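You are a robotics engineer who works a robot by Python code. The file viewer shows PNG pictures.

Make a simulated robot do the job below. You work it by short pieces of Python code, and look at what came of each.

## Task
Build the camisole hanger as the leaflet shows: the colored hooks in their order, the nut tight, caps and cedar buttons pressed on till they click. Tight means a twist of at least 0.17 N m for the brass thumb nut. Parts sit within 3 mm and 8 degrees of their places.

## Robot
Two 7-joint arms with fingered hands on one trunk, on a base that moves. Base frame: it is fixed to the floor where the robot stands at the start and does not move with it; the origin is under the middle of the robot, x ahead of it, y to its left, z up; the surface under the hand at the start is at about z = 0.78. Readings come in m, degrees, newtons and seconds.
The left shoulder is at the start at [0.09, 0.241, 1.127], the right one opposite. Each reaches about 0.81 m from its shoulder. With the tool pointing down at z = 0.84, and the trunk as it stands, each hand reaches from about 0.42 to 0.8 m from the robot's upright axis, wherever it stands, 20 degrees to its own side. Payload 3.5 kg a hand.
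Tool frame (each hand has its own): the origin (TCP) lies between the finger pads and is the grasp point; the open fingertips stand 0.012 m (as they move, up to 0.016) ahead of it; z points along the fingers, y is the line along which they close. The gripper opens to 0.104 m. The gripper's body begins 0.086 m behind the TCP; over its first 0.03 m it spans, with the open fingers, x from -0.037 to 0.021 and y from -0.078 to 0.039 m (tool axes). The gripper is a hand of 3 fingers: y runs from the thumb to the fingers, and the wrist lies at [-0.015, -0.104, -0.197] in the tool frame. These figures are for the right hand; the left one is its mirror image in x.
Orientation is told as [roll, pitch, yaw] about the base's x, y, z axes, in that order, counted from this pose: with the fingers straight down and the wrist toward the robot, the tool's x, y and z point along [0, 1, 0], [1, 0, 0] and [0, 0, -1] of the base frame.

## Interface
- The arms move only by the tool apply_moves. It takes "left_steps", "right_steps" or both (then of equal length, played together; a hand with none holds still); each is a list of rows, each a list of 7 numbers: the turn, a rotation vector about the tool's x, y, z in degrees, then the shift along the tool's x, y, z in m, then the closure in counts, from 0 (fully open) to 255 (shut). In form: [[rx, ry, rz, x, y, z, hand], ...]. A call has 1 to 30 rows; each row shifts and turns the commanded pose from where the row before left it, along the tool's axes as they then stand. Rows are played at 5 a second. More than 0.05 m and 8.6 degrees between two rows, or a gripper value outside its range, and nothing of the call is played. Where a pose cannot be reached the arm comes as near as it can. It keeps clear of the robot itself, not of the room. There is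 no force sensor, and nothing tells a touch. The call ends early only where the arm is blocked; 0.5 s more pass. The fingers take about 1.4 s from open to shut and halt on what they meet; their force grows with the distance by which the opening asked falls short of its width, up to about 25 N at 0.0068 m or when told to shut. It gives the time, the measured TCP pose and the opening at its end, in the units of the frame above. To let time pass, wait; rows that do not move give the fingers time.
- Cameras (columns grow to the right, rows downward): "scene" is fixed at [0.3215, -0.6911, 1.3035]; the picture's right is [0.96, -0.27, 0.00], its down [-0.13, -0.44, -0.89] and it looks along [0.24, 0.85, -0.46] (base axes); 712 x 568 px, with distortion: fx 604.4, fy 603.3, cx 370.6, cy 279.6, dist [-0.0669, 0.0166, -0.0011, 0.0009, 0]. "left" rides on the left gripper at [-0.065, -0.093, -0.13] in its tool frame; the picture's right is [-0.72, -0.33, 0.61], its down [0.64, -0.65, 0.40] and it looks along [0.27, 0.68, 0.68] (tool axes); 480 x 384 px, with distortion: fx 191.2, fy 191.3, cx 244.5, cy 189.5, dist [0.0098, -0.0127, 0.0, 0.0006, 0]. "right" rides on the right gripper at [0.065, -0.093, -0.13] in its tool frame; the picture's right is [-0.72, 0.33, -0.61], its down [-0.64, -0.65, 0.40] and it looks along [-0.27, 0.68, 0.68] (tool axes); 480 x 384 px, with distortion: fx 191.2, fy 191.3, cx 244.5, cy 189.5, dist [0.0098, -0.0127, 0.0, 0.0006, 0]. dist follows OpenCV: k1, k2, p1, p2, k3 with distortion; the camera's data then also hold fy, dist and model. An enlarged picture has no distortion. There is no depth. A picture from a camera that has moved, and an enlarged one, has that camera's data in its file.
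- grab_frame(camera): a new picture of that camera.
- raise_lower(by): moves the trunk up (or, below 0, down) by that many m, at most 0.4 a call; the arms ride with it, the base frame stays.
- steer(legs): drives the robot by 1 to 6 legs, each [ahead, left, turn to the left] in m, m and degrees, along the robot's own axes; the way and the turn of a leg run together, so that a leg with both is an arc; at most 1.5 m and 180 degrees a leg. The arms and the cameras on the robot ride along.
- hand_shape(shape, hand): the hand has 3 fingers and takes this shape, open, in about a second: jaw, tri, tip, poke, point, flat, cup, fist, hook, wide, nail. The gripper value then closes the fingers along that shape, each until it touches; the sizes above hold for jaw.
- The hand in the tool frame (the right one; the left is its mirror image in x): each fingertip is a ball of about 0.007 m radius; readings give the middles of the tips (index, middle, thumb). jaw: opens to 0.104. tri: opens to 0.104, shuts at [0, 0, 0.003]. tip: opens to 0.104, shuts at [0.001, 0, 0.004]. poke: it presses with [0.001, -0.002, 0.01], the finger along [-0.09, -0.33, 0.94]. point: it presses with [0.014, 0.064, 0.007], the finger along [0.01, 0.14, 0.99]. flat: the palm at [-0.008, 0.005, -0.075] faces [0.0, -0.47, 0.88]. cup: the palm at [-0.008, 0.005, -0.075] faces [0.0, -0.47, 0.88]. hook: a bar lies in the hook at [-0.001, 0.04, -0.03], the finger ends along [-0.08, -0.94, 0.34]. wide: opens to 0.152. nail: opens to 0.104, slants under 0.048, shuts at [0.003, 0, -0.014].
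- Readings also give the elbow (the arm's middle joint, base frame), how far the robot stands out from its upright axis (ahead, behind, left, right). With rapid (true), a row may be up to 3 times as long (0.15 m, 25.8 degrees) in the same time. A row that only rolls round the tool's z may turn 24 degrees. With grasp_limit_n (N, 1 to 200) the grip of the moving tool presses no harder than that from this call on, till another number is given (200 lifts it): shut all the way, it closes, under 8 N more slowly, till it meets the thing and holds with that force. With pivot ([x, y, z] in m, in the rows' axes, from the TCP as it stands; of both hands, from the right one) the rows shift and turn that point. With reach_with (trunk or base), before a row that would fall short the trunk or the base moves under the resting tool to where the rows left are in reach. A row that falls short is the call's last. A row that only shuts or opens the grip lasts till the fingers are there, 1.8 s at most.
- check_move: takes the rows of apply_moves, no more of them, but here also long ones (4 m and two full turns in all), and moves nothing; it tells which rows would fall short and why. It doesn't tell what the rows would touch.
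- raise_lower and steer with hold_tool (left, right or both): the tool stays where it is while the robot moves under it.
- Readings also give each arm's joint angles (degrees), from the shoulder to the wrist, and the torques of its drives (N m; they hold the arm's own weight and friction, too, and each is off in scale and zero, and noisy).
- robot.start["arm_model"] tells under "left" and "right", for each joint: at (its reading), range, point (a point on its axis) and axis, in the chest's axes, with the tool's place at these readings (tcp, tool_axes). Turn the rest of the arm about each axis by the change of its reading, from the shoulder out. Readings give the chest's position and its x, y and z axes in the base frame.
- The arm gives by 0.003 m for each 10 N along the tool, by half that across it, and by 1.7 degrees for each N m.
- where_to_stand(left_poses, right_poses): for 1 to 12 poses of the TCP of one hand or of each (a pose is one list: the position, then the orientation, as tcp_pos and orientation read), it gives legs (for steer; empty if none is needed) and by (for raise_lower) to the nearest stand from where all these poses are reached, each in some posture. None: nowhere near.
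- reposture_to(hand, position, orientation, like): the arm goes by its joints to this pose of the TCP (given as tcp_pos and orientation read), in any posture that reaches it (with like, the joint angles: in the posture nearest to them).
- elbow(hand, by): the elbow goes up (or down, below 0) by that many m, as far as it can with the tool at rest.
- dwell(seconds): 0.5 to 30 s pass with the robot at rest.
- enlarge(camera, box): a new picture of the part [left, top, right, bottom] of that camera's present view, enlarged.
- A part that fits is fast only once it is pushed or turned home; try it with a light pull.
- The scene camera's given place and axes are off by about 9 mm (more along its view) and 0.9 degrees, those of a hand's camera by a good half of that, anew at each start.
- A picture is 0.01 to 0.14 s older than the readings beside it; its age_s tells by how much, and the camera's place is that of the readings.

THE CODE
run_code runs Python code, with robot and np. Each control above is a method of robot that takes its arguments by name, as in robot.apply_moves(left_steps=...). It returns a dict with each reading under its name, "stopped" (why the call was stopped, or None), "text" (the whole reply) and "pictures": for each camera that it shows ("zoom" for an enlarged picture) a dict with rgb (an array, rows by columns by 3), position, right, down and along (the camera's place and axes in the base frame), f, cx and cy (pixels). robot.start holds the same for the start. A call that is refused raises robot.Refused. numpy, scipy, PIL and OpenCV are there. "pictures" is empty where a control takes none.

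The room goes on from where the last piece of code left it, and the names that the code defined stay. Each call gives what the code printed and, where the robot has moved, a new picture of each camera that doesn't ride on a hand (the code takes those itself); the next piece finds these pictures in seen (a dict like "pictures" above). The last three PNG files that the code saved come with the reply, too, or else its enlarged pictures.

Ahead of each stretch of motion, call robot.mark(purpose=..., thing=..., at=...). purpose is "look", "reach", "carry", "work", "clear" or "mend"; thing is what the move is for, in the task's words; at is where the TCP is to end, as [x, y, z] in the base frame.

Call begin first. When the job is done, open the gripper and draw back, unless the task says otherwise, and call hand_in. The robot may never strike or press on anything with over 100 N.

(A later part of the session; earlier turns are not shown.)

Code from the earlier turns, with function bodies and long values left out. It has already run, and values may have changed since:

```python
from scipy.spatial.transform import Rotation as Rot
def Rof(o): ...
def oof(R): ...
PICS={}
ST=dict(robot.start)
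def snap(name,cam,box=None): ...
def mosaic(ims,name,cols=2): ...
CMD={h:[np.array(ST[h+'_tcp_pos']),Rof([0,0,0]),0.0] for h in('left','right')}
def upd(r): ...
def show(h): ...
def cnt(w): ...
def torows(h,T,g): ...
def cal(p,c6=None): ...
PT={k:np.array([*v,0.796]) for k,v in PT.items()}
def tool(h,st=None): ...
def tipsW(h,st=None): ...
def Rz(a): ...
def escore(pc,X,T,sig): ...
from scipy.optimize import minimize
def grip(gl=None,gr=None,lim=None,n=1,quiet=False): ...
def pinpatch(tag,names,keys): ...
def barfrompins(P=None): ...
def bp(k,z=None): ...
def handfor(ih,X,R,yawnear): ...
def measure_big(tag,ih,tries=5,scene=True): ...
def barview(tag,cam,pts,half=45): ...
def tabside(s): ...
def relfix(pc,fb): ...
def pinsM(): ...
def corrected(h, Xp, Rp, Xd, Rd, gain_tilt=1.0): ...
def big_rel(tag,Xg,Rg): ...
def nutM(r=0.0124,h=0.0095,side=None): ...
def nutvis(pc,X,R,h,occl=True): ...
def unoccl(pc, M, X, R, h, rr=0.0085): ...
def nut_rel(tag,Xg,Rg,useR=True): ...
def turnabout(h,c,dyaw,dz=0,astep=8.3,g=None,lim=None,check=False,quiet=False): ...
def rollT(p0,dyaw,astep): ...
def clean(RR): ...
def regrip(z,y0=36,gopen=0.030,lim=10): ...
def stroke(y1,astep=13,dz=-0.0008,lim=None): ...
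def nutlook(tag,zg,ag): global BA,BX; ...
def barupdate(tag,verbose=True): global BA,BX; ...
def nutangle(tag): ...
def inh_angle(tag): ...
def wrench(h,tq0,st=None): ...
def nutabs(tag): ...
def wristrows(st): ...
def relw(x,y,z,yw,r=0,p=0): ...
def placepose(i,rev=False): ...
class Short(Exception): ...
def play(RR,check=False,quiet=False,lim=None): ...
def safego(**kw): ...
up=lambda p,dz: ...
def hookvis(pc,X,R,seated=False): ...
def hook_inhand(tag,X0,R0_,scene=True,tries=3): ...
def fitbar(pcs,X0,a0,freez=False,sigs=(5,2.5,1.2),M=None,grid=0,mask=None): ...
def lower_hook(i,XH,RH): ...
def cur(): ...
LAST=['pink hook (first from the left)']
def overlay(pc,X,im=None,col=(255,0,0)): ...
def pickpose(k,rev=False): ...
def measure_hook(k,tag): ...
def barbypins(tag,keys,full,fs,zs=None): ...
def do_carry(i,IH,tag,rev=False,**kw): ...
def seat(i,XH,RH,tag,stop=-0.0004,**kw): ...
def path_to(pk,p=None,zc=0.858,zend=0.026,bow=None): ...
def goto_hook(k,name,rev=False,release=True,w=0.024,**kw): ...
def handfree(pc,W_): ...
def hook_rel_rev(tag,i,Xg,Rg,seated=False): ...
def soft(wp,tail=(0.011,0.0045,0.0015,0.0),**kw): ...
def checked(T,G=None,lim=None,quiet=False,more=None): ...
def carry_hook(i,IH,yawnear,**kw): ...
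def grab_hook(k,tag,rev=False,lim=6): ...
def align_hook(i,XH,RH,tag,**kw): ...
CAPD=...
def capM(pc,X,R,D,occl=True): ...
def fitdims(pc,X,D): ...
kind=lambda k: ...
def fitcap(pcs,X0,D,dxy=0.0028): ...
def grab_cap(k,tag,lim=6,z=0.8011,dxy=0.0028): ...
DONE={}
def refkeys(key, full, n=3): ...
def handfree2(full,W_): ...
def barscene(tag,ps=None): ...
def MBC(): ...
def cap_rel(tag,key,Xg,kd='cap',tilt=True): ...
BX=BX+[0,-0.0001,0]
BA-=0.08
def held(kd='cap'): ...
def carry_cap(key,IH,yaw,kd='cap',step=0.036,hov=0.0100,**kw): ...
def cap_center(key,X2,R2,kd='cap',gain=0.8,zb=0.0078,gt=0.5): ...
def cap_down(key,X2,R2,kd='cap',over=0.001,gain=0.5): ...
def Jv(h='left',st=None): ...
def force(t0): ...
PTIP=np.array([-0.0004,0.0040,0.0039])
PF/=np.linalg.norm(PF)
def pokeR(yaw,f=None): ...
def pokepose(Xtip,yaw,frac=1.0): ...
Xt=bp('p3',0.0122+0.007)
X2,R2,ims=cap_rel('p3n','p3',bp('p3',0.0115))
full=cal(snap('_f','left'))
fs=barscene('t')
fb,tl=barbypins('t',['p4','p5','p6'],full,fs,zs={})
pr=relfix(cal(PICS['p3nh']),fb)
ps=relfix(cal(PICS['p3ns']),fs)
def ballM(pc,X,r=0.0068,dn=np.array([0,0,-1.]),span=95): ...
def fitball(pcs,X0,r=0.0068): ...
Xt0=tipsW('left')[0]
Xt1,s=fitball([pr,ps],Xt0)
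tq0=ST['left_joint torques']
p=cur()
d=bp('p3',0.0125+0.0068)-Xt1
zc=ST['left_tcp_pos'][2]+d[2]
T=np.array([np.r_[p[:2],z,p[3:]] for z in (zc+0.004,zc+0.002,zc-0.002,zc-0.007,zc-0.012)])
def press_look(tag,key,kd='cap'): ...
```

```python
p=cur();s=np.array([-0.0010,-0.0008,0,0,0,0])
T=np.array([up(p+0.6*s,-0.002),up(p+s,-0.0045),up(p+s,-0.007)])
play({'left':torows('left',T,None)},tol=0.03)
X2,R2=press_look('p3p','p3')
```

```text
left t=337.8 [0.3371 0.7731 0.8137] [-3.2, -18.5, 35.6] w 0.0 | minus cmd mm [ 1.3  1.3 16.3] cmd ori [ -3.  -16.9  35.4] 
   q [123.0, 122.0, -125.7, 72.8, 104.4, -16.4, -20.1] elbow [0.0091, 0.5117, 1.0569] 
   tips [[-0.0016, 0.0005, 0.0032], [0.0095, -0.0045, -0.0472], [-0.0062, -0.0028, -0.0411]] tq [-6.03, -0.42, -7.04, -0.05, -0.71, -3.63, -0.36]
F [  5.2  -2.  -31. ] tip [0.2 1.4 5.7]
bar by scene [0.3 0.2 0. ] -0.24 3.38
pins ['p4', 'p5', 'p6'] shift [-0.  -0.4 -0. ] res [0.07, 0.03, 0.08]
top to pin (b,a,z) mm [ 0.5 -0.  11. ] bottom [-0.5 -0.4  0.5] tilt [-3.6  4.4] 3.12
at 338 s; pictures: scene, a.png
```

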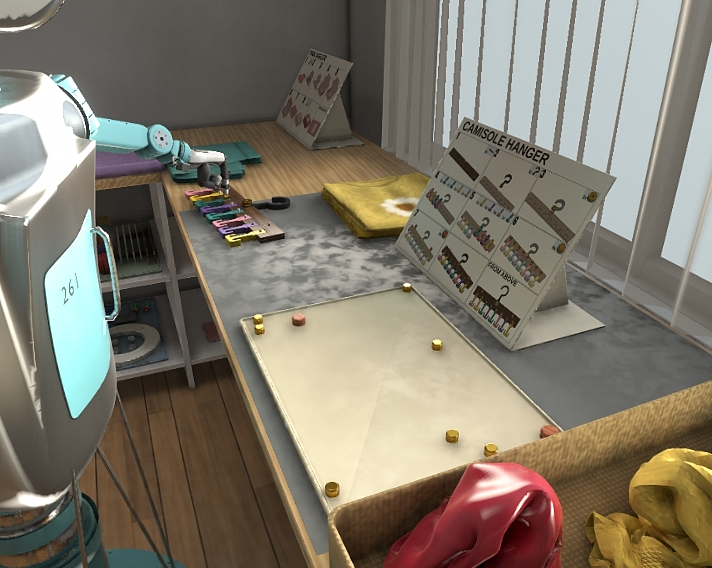

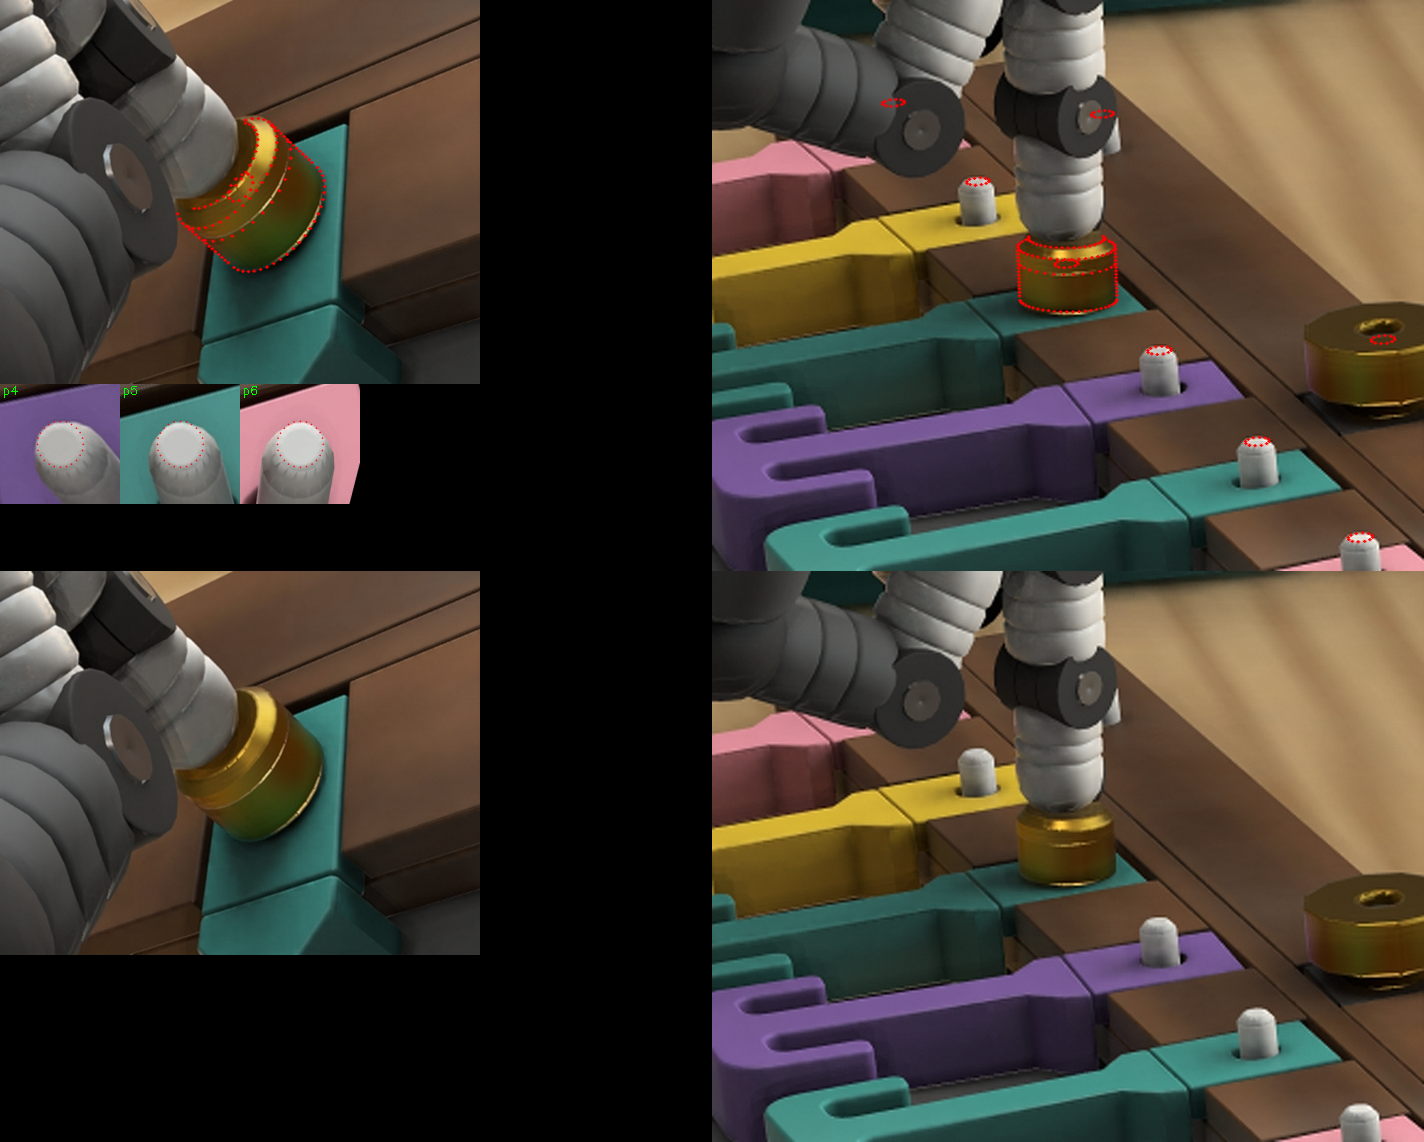

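```python
p=cur();s=np.array([-0.0022,-0.0018,0,0,0,0])
T=np.array([up(p+0.35*s,-0.0005),up(p+0.7*s,-0.001),up(p+s,-0.0015)])
play({'left':torows('left',T,None)},tol=0.03)
X2,R2=press_look('p3q','p3')
```

```text
left t=338.9 [0.3356 0.7712 0.8131] [-3.2, -18.5, 35.7] w 0.0 | minus cmd mm [ 2.   1.2 17.2] cmd ori [ -3.  -16.9  35.4] 
   q [122.7, 122.5, -125.6, 73.6, 104.2, -16.0, -20.0] elbow [0.0104, 0.5129, 1.0578] 
   tips [[-0.0013, 0.0029, 0.0038], [0.0095, -0.0045, -0.0472], [-0.0062, -0.0028, -0.0411]] tq [-6.94, -0.17, -7.18, -0.48, -0.76, -3.59, -0.43]
F [  3.8  -1.9 -30.8] tip [0.5 1.1 5.3]
bar by scene [0.4 0.2 0. ] -0.24 3.38
pins ['p4', 'p5', 'p6'] shift [-0.7 -0.5  2. ] res [0.08, 0.0, 0.07]
top to pin (b,a,z) mm [ 0.5  0.2 10.8] bottom [-0.5 -0.2  0.4] tilt [-3.4  4.7] 3.02
at 339 s; pictures: scene, a.png
```

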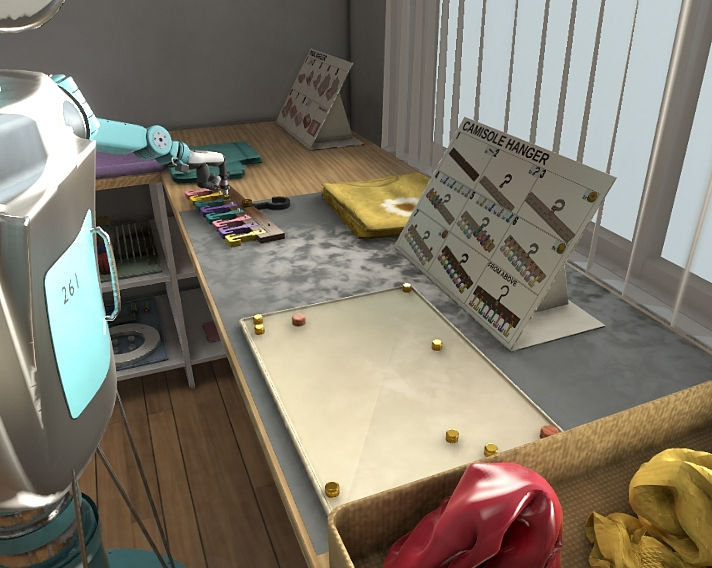

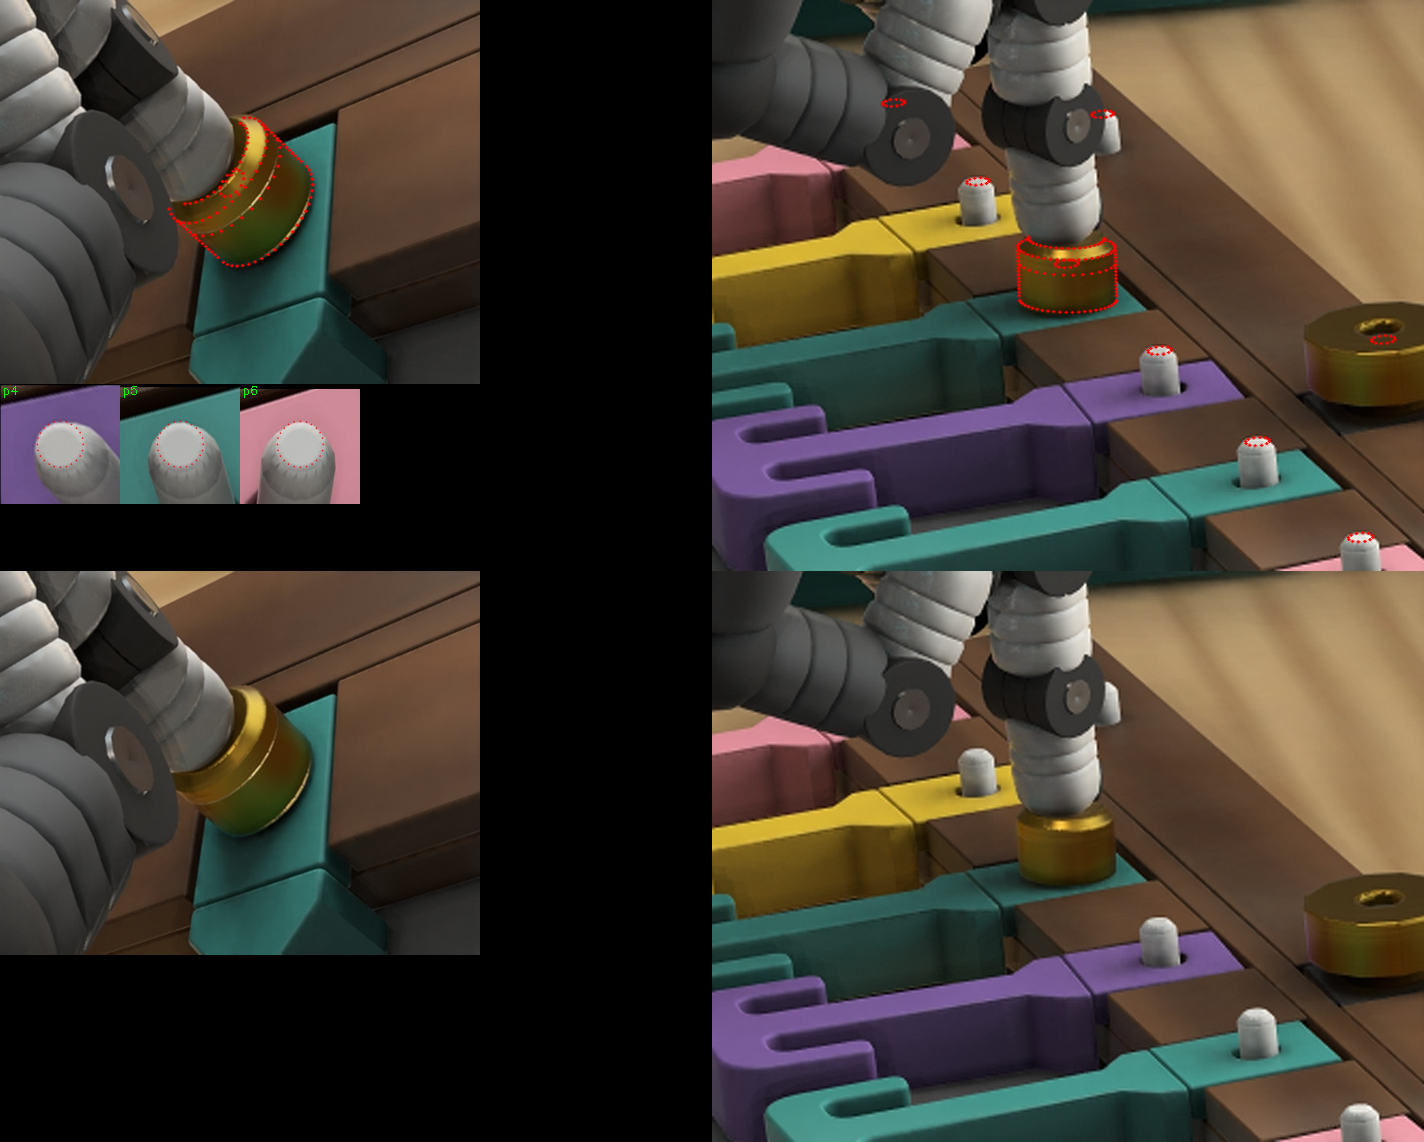

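```python
p=cur();s=np.array([0.0004,0.0004,0,0,0,0])
T=np.array([up(p+0.5*s,-0.002),up(p+s,-0.004),up(p+s,-0.0055)])
play({'left':torows('left',T,None)},tol=0.035)
X2,R2=press_look('p3r','p3')
```

```text
left t=339.9 [0.3366 0.7723 0.8121] [-3.2, -19.0, 35.8] w 0.0 | minus cmd mm [ 2.6  1.9 21.7] cmd ori [ -3.  -16.9  35.4] 
   q [124.1, 122.6, -126.2, 72.9, 104.7, -16.1, -21.2] elbow [0.0077, 0.5138, 1.0562] 
   tips [[-0.0024, 0.0016, 0.0033], [0.0095, -0.0045, -0.0472], [-0.0062, -0.0028, -0.0411]] tq [-9.0, 0.87, -10.79, -1.16, -1.11, -5.06, -0.53]
F [  6.1  -0.4 -41. ] tip [0.8 0.4 4.4]
bar by scene [0.4 0.1 0. ] -0.24 3.36
pins ['p4', 'p5', 'p6'] shift [-0.5 -0.6  0.6] res [0.03, 0.03, 0.02]
top to pin (b,a,z) mm [ 0.5  0.1 10.9] bottom [-0.5 -0.2  0.5] tilt [-3.   4.9] 2.88
at 340 s; pictures: scene, a.png
```

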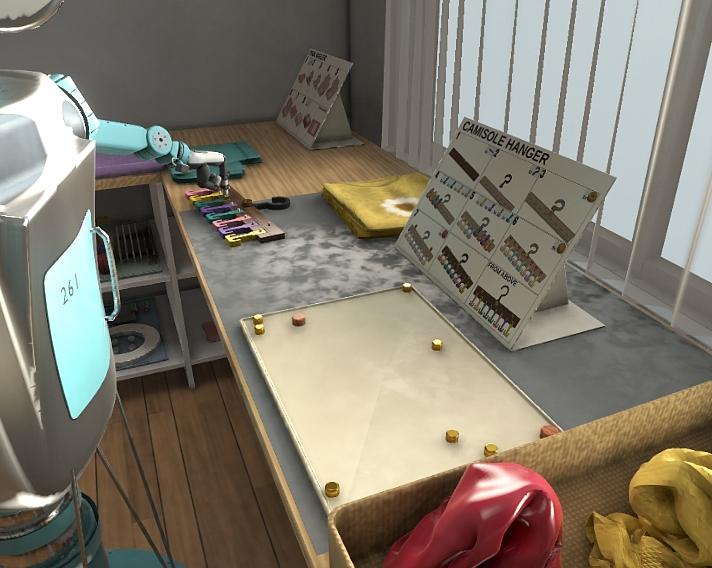

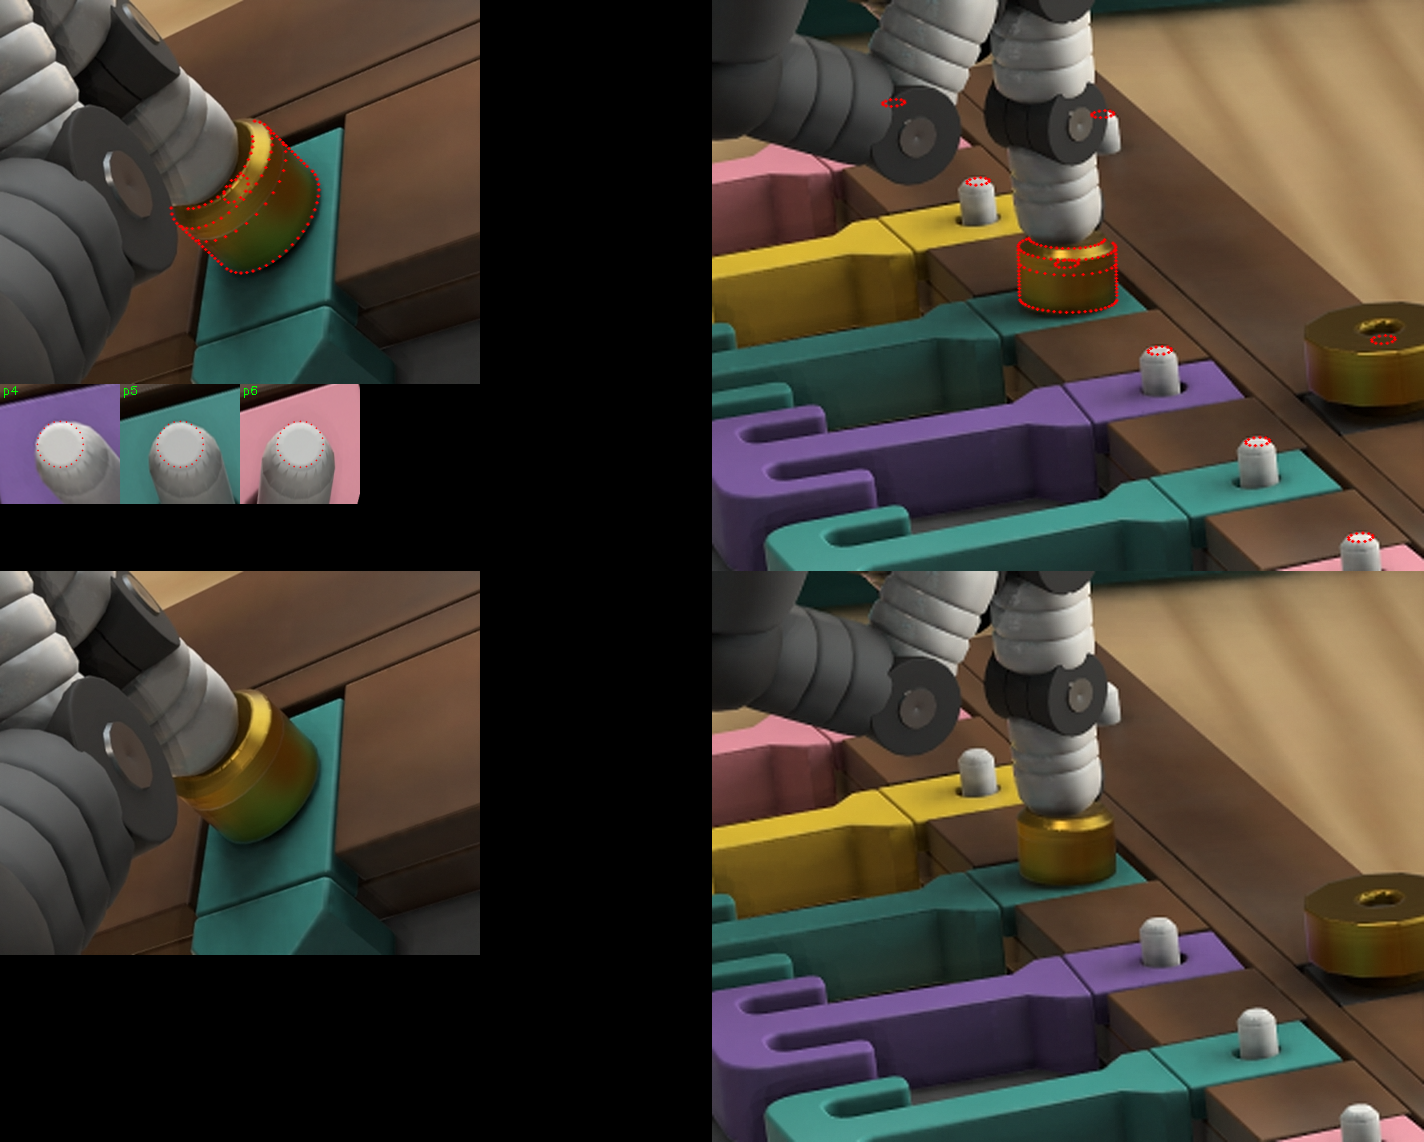

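```python
p=cur();p[:2]+=[0.002,0.0015]
T=np.array([np.r_[p[:2],z,p[3:]] for z in (0.797,0.806,0.815,0.822,0.826)])
play({'left':torows('left',T,None)})
X2,R2=press_look('p3s','p3')
```

```text
left t=341.4 [0.3345 0.7705 0.8256] [-2.9, -16.7, 35.4] w 0.0 | minus cmd mm [-1.5 -1.4 -0.4] cmd ori [ -3.  -16.9  35.4] 
   q [116.5, 121.8, -120.9, 75.7, 102.0, -17.8, -14.9] elbow [0.0046, 0.5152, 1.0788] 
   tips [[-0.0024, -0.0024, 0.0022], [0.0095, -0.0045, -0.0472], [-0.0062, -0.0028, -0.0411]] tq [-1.79, -3.73, 5.43, -0.63, 0.1, 0.84, 0.04]
F [-0.3 -0.9  0.1] tip [-5.7 -2.2 17.7]
bar by scene [0.3 0.3 0. ] -0.24 3.55
pins ['p4', 'p5', 'p6'] shift [0.2 0.2 0.4] res [0.02, 0.04, 0.02]
top to pin (b,a,z) mm [-0.2 -0.  11.2] bottom [-0.2  0.   0.7] tilt [ 0.5 -0. ] 3.23
at 341 s; pictures: scene, a.png
```

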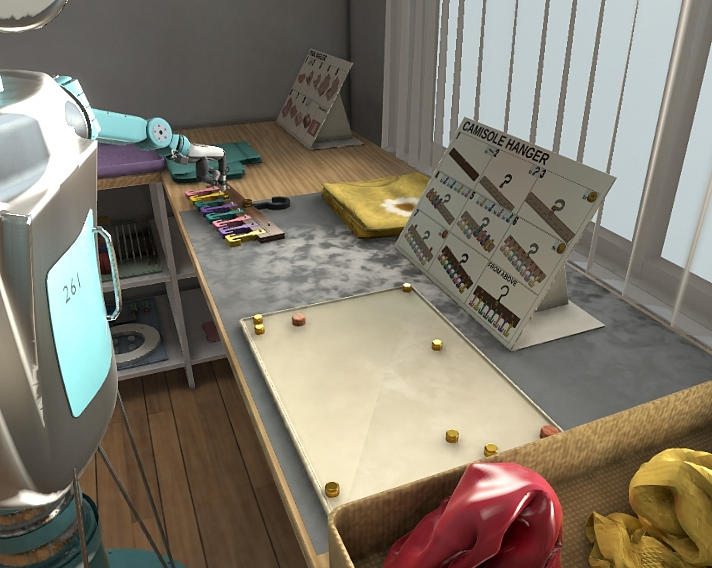

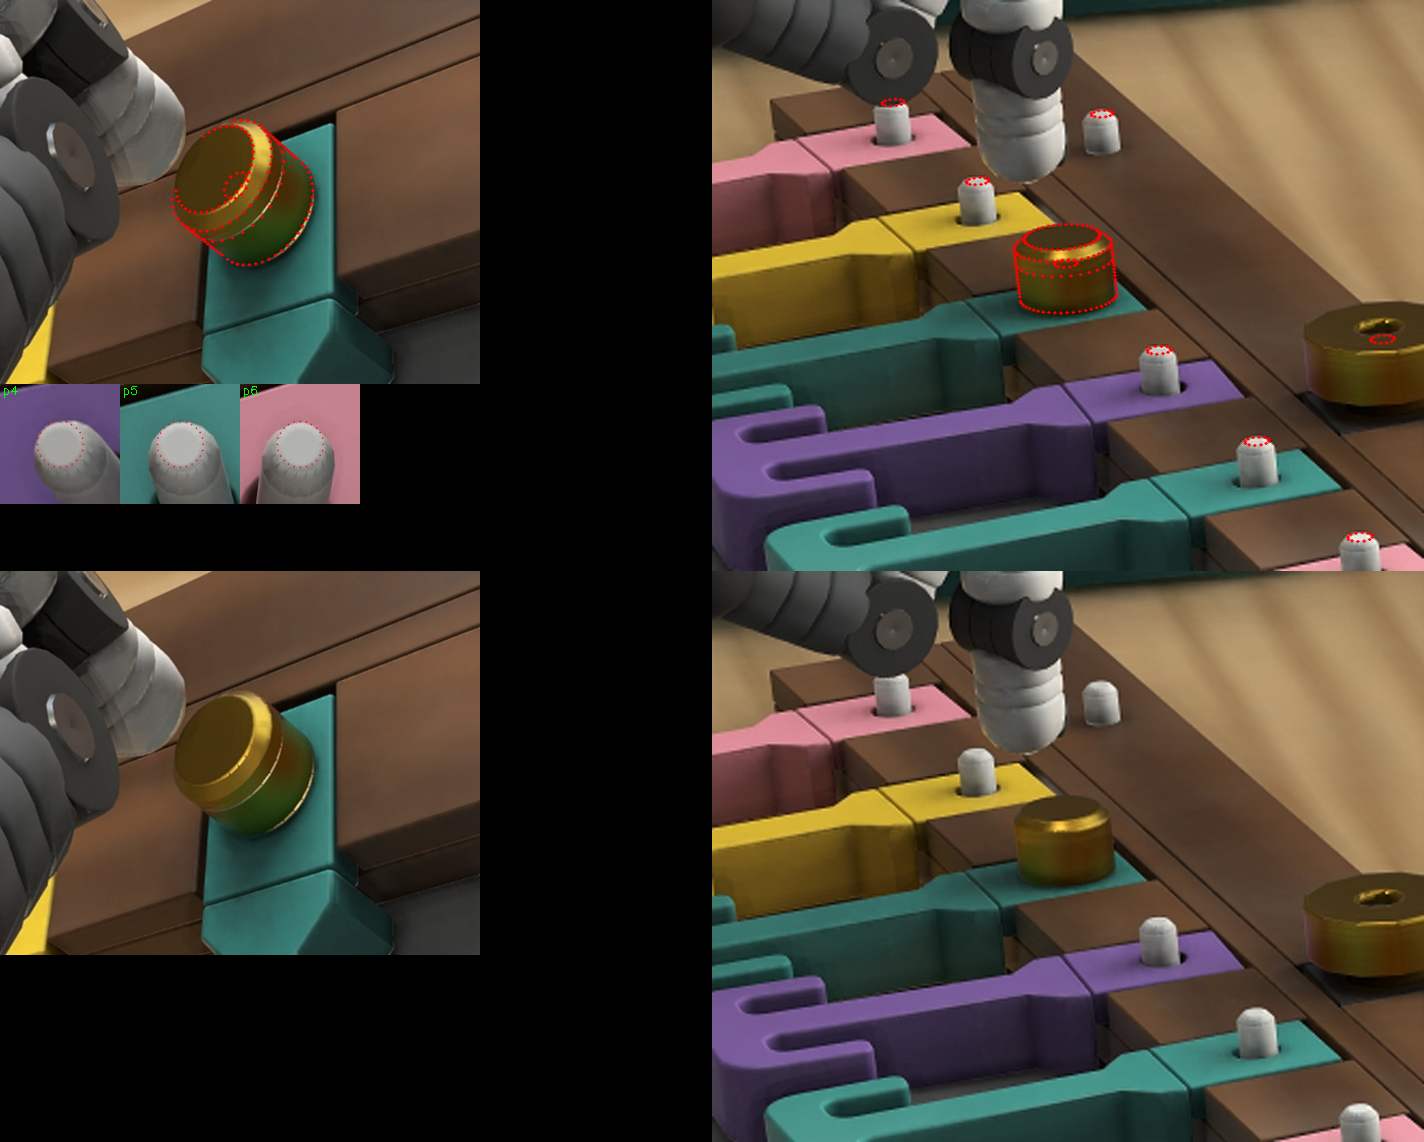

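```python
robot.mark(purpose='work',thing='light pull on the brass cap (third hook)',at=[*map(float,bp('p3',0.014))])
p=np.r_[(bp('p3')-Rof([0,0,35])@[0,0.001,0])[:2],0.8315,0,0,35];c=cur()
play({'left':torows('left',np.array([c+(p-c)*f for f in (0.3,0.7,1.0)]),None)},quiet=True)
upd(robot.hand_shape(shape='tri',hand='left'));CMD['left'][2]=0
pt,Rt=tool('left');p[:2]-=0.6*(pt-CMD['left'][0])[:2];p[2]=0.8072
o=cnt(0.024)
play({'left':torows('left',np.array([up(p,d) for d in (0.023,0.021,0.018,0.014,0.009,0.004,0.001,0)]),[60,120,170,o,o,o,o,o])},quiet=True)
grip(gl=255,lim=5)
tq0=ST['left_joint torques']
Xa,Ra,ims=cap_rel('p3t','p3',bp('p3',0.0115))
play({'left':torows('left',np.array([up(p,0.0015),up(p,0.003)]),None)})
Xb_,Rb_,ims2=cap_rel('p3u','p3',bp('p3',0.012));print(force(tq0))
mosaic([PICS['p3th']['rgb'],PICS['p3ts']['rgb']]+ims2,'a.png',cols=2)
```

```text
left t=347.3 [0.3386 0.7695 0.806 ] [0.0, 0.1, 34.9] w 0.0081 | minus cmd mm [ 0.3 -0.3 -1.2] cmd ori [ 0.  0. 35.] 
   q [107.7, 108.9, -119.5, 65.2, 104.1, -31.2, -8.8] elbow [0.0619, 0.5352, 1.1042] 
   tips [[-0.0091, 0.0104, 0.0038], [0.0091, 0.0111, 0.0049], [0.0008, -0.0139, 0.0028]] tq [-1.15, -0.51, 4.42, -1.43, -0.02, 0.26, -0.02]
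bar by scene [-1.3 -0.7  0. ] 0.23 3.11
pins ['p4', 'p5', 'p6'] shift [-0.9 -0.3  1.2] res [0.11, 0.05, 0.16]
top to pin (b,a,z) mm [-0.2  0.  11.2] bottom [-0.3  0.2  0.7] tilt [0.9 0.4] 2.59
left t=348.1 [0.3377 0.7693 0.8089] [0.0, 0.2, 34.9] w 0.0098 | minus cmd mm [-0.6 -0.5 -1.3] cmd ori [ 0.  0. 35.] 
   q [107.4, 109.1, -118.9, 65.5, 103.8, -31.6, -8.6] elbow [0.0627, 0.5377, 1.1063] 
   tips [[-0.0091, 0.0104, 0.0038], [0.0091, 0.0111, 0.0049], [-0.0015, -0.0144, 0.0022]] tq [-0.13, -0.86, 6.0, -1.58, 0.05, 0.88, 0.06]
bar by scene [-1.6  1.4  0. ] 0.21 2.99
pins ['p4', 'p5', 'p6'] shift [ 0.3 -2.8  1. ] res [0.04, 0.07, 0.04]
top to pin (b,a,z) mm [-0.3  0.  11.4] bottom [-0.3  0.3  0.9] tilt [1.2 0.1] 2.45
[0.5 0.3 4.2]
at 348 s; pictures: scene, a.png
```

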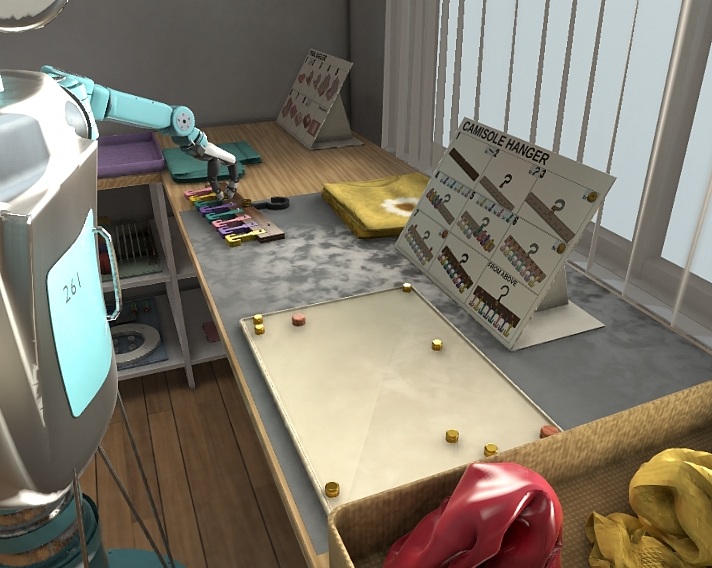

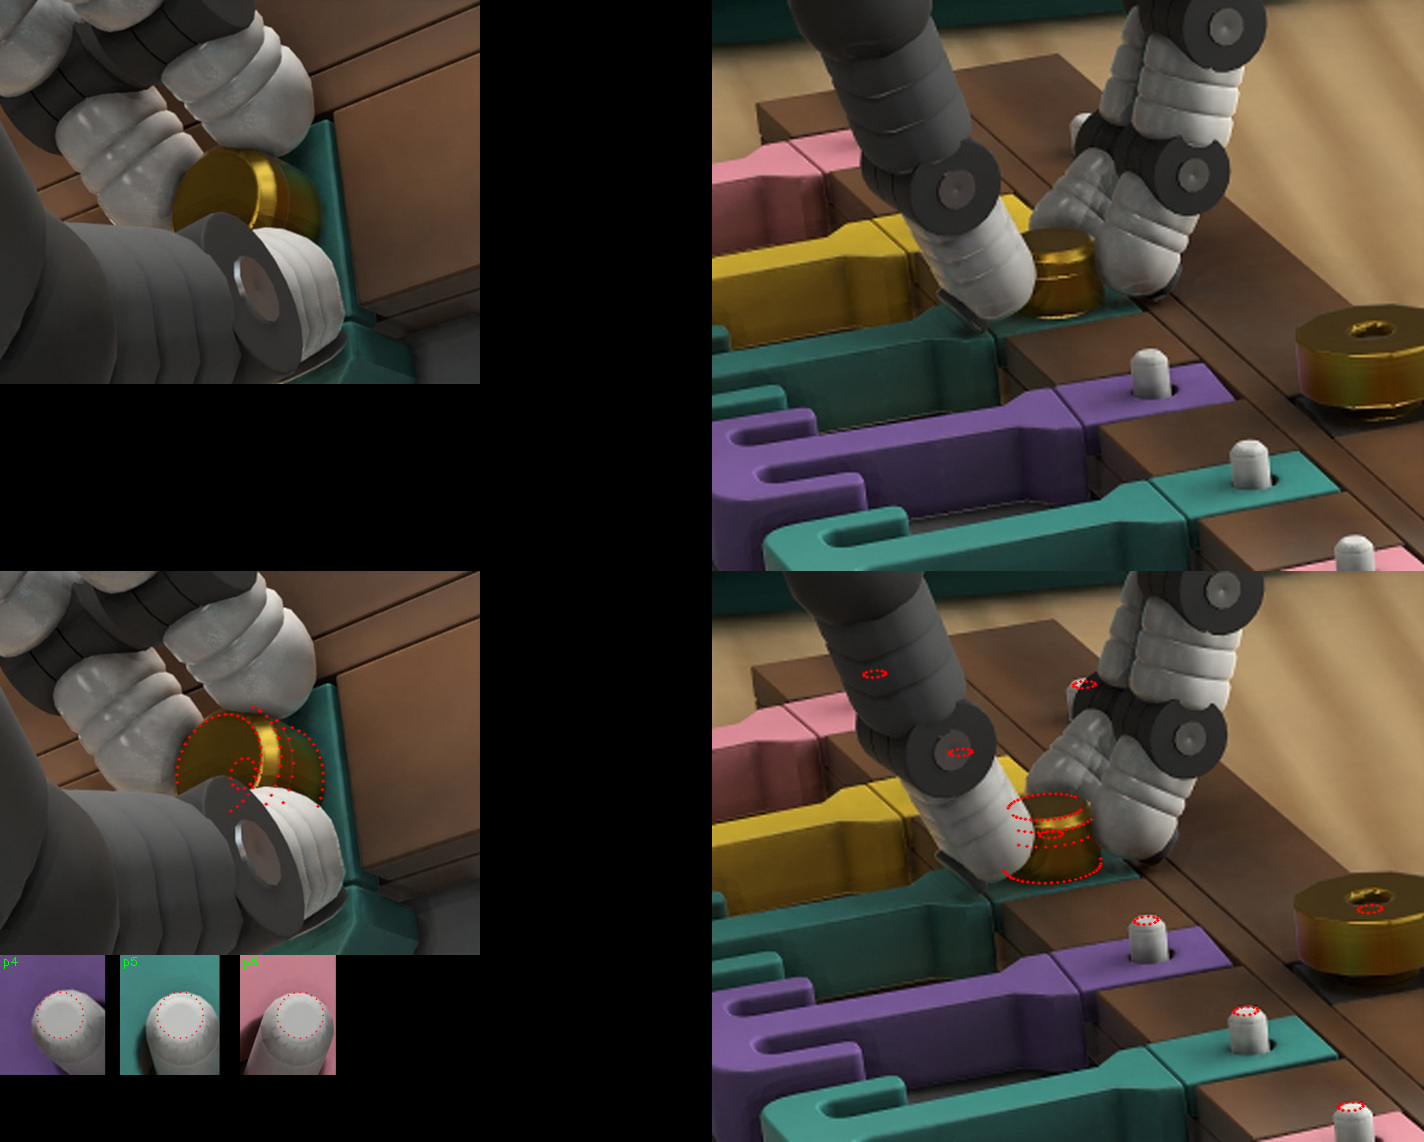

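```python
DONE['p3']=0.0112
def release(thing,o=None,dz=0.0):
    robot.mark(purpose='clear',thing=thing,at=[*map(float,up(cur(),0.025)[:3])])
    p=up(cur(),dz);o=cnt(0.020) if o is None else o
    T=[p,p,up(p,0.004),up(p,0.013)];G=[o]*4
    if dz: T=[p]+T;G=[255]+G
    play({'left':torows('left',np.array(T),G)},quiet=True)
def fetch(k,yaw,name,zh=0.8205,w=0.025,bow=None,zc=0.84):
    LAST[0]=name;pk=np.r_[PT[k][:2],zh-0.02,0,0,yaw];pk[:2]-=(Rof(pk[3:])@[0,0.001,0])[:2]
    robot.mark(purpose='reach',thing=name,at=[*map(float,pk[:3])])
    T=soft(path_to(pk,zc=zc,zend=0.02,bow=bow),tail=(0.007,0.0025,0),blend=0.02)
    checked(T,np.full(len(T),cnt(w)),more=pk)
def rebar(tag):
    global BX,BA
    f=barscene(tag);print('bar',np.round((f[0]-BX)*1000,1),round(f[1]-BA,2),round(f[2],2));BX,BA=f[0].copy(),f[1]
release('brass cap (third hook)',dz=-0.003)
fetch('c5',20,'brass cap (fourth hook)',bow=[[0.50,0.42]])
rebar('rb1')
IH,ims=grab_cap('c5','c5',lim=7,z=0.8003)
print(np.round(tipsW('left'),4))
mosaic(ims,'a.png',cols=2)
```

```text
left t=355.0 [0.6182 0.0256 0.8195] [0.0, -0.2, 20.1] w 0.0255 | minus cmd mm [-0.4  0.1 -1. ] cmd ori [ 0.  0. 20.] 
   q [93.8, 13.7, -100.5, 80.5, 47.2, -81.4, 100.7] elbow [0.4076, 0.2552, 1.0832] 
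   tips [[-0.0099, 0.0188, 0.0041], [0.0091, 0.0201, 0.0044], [-0.0006, -0.0195, 0.0028]] tq [14.12, -0.14, 5.19, -0.54, -0.63, 0.1, 0.06]
bar [-1.7 -0.8  0. ] 0.34 3.58
c5 seen [ 0.8 -1.   0. ] 3.39 track [-0.4  0.1 -1. ]
left t=357.5 [0.6186 0.0244 0.8   ] [-0.1, 0.0, 20.2] w 0.0066 | minus cmd mm [-1.1 -0.  -0.3] cmd ori [ 0.  0. 20.] 
   q [91.6, 12.7, -101.0, 78.0, 45.6, -79.6, 100.8] elbow [0.4068, 0.2489, 1.0706] 
   tips [[-0.0093, 0.0092, 0.0038], [0.0074, 0.0098, 0.004], [-0.0007, -0.014, 0.0028]] tq [12.86, 0.3, 4.18, -0.71, -0.57, -0.03, 0.01]
in hand [-0.5  0.5  0.5] 2.86
[[0.6304 0.0188 0.7962]
 [0.6252 0.0347 0.796 ]
 [0.6057 0.0189 0.7972]]
at 358 s; pictures: scene, a.png
```

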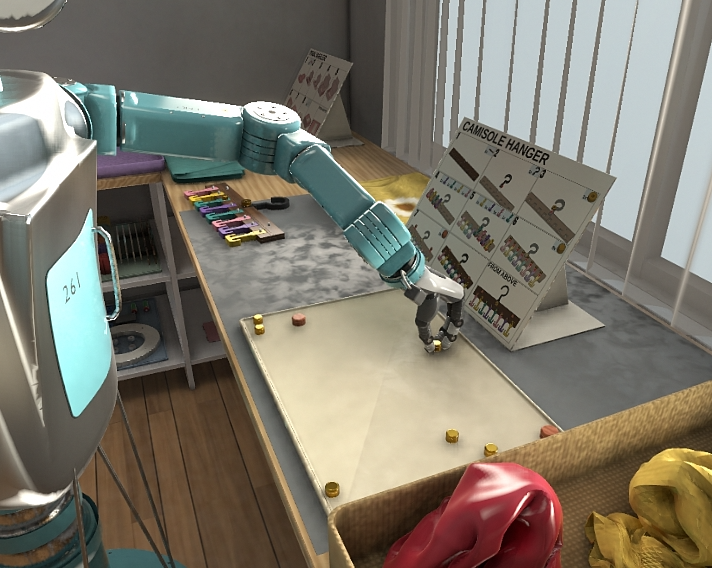

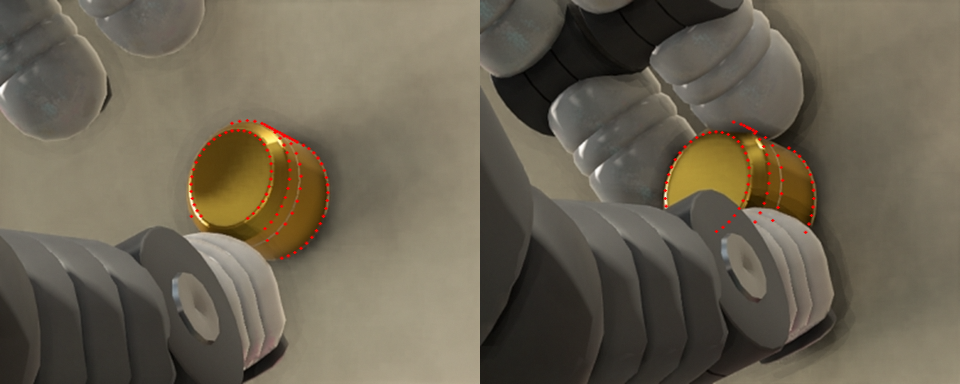

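```python
Xg=carry_cap('p4',IH,50,bow=[[0.51,0.42]],hov=0.0108)
X2,R2,ims=cap_rel('p4a','p4',Xg)
mosaic(ims,'a.png',cols=2)
```

```text
left t=363.2 [0.3506 0.7248 0.8147] [0.1, -0.2, 50.0] w 0.0067 | minus cmd mm [ 0.9  0.9 -1.8] cmd ori [ 0.  0. 50.] 
   q [95.0, 112.0, -109.3, 86.7, 64.0, -35.1, 48.6] elbow [0.0458, 0.5293, 1.1282] 
   tips [[-0.0093, 0.0086, 0.0037], [0.0091, 0.0099, 0.005], [-0.0007, -0.014, 0.0028]] tq [0.3, 1.75, 5.52, -1.32, -0.23, 0.53, -0.02]
bar by scene [-0.2 -0.2  0. ] -0.12 3.08
pins ['p5', 'p6'] shift [ 0.1 -0.9  1.5] res [0.2, 0.2]
top to pin (b,a,z) mm [-2.1 -0.7 20.1] bottom [-2.  -0.7  9.6] tilt [ 0.  -0.6] 2.8
at 363 s; pictures: scene, a.png
```

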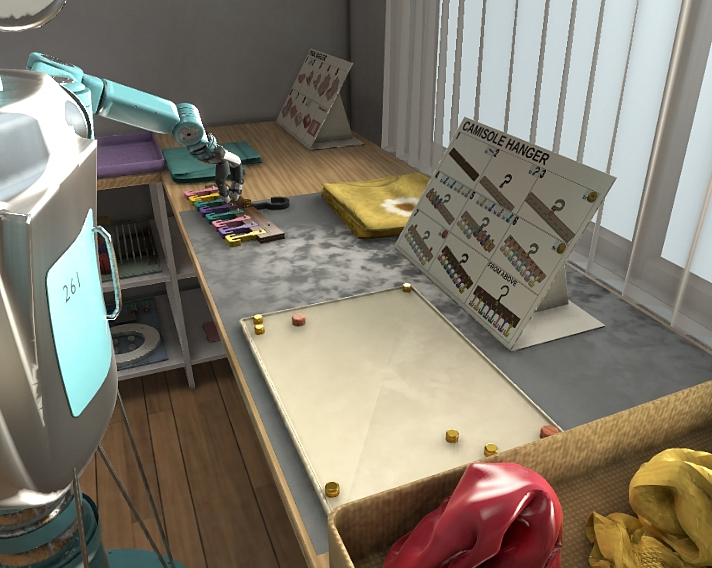

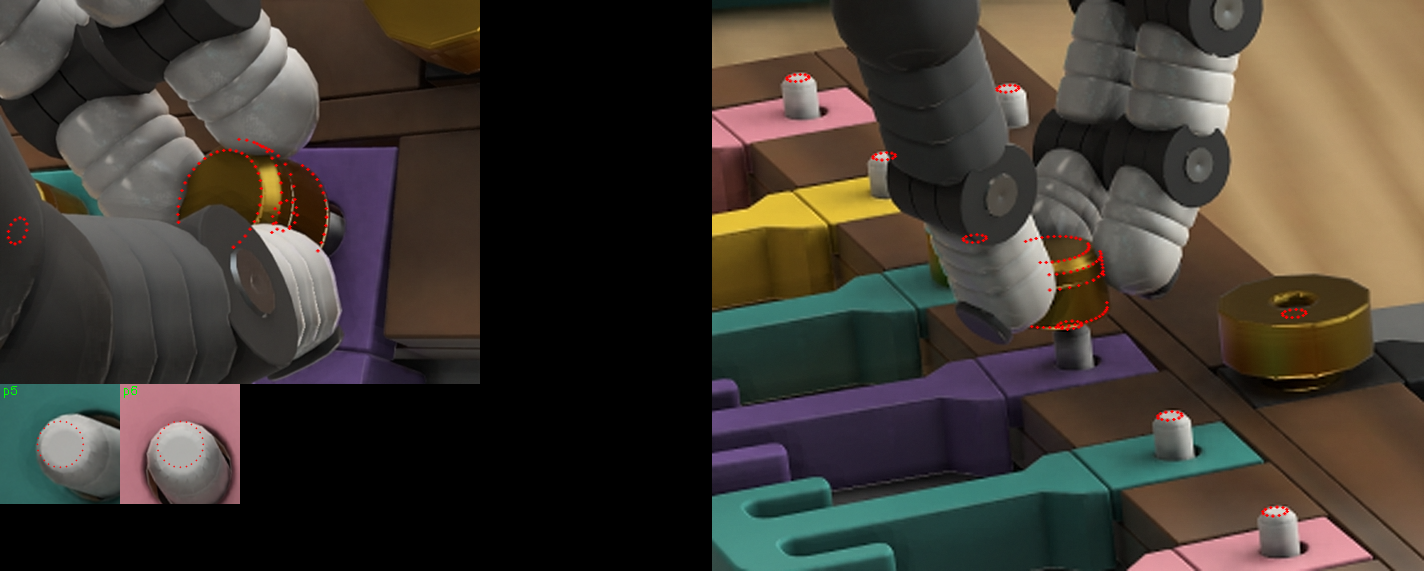

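```python
def seat_cap(key,X2,R2,kd='cap',ok=0.0009,rest=0.002):
    D=CAPD[kd];allims=[]
    for it in range(3):
        off=(X2-R2@[0,0,D['h']]-bp(key,0))[:2]
        if np.linalg.norm(off)<ok: break
        tl=np.degrees(np.arccos(R2[2,2]))
        Xg=cap_center(key,X2,R2,kd,gain=(0.8,0.6,0.5)[it],zb=0.0081,gt=0.6 if tl>3 else 0)
        X2,R2,ims=cap_rel(key+'b%d'%it,key,Xg,kd);allims=ims
    off=(X2-R2@[0,0,D['h']]-bp(key,0))[:2]
    if np.linalg.norm(off)>ok+0.0002: mosaic(allims,'a.png',cols=2);raise Short('not centred')
    Xb=X2-R2@[0,0,D['h']];d=bp(key,rest)-Xb;p=cur();p[:2]+=0.5*d[:2];L=-d[2]+0.0007
    play({'left':torows('left',np.array([up(p,-L*f) for f in (0.25,0.55,0.85,1.0)]),None)},quiet=True);show('left')
    X2,R2,ims=cap_rel(key+'c',key,bp(key,D['h']+rest),kd);mosaic(allims+ims,'a.png',cols=2)
    return X2,R2
X2,R2=seat_cap('p4',X2,R2)
```

```text
bar by scene [ 0.2 -0.1  0. ] -0.08 3.18
pins ['p5', 'p6'] shift [-0.2 -0.4  0.3] res [0.11, 0.11]
top to pin (b,a,z) mm [-0.6  0.1 18.8] bottom [-0.6  0.1  8.3] tilt [-0.1 -0.2] 3.25
left t=364.6 [0.3515 0.7243 0.8077] [0.2, -0.3, 49.8] w 0.0066 | minus cmd mm [ 0.1 -0.6 -0.3] cmd ori [ 0.  0. 50.] 
   q [94.9, 111.1, -110.9, 85.8, 63.5, -33.5, 49.7] elbow [0.0522, 0.5359, 1.1285] 
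   tips [[-0.0093, 0.0086, 0.0037], [0.0091, 0.0099, 0.005], [-0.0007, -0.014, 0.0028]] tq [-0.84, 2.73, 4.57, -1.35, -0.12, 0.28, -0.07]
bar by scene [ 0.2 -0.   0. ] -0.07 3.1
pins ['p5', 'p6'] shift [ 0.6 -0.7  0.5] res [0.1, 0.1]
top to pin (b,a,z) mm [-0.6 -0.3 12.7] bottom [-0.6 -0.   2.2] tilt [1.1 0.5] 3.03
at 365 s; pictures: scene, a.png
```

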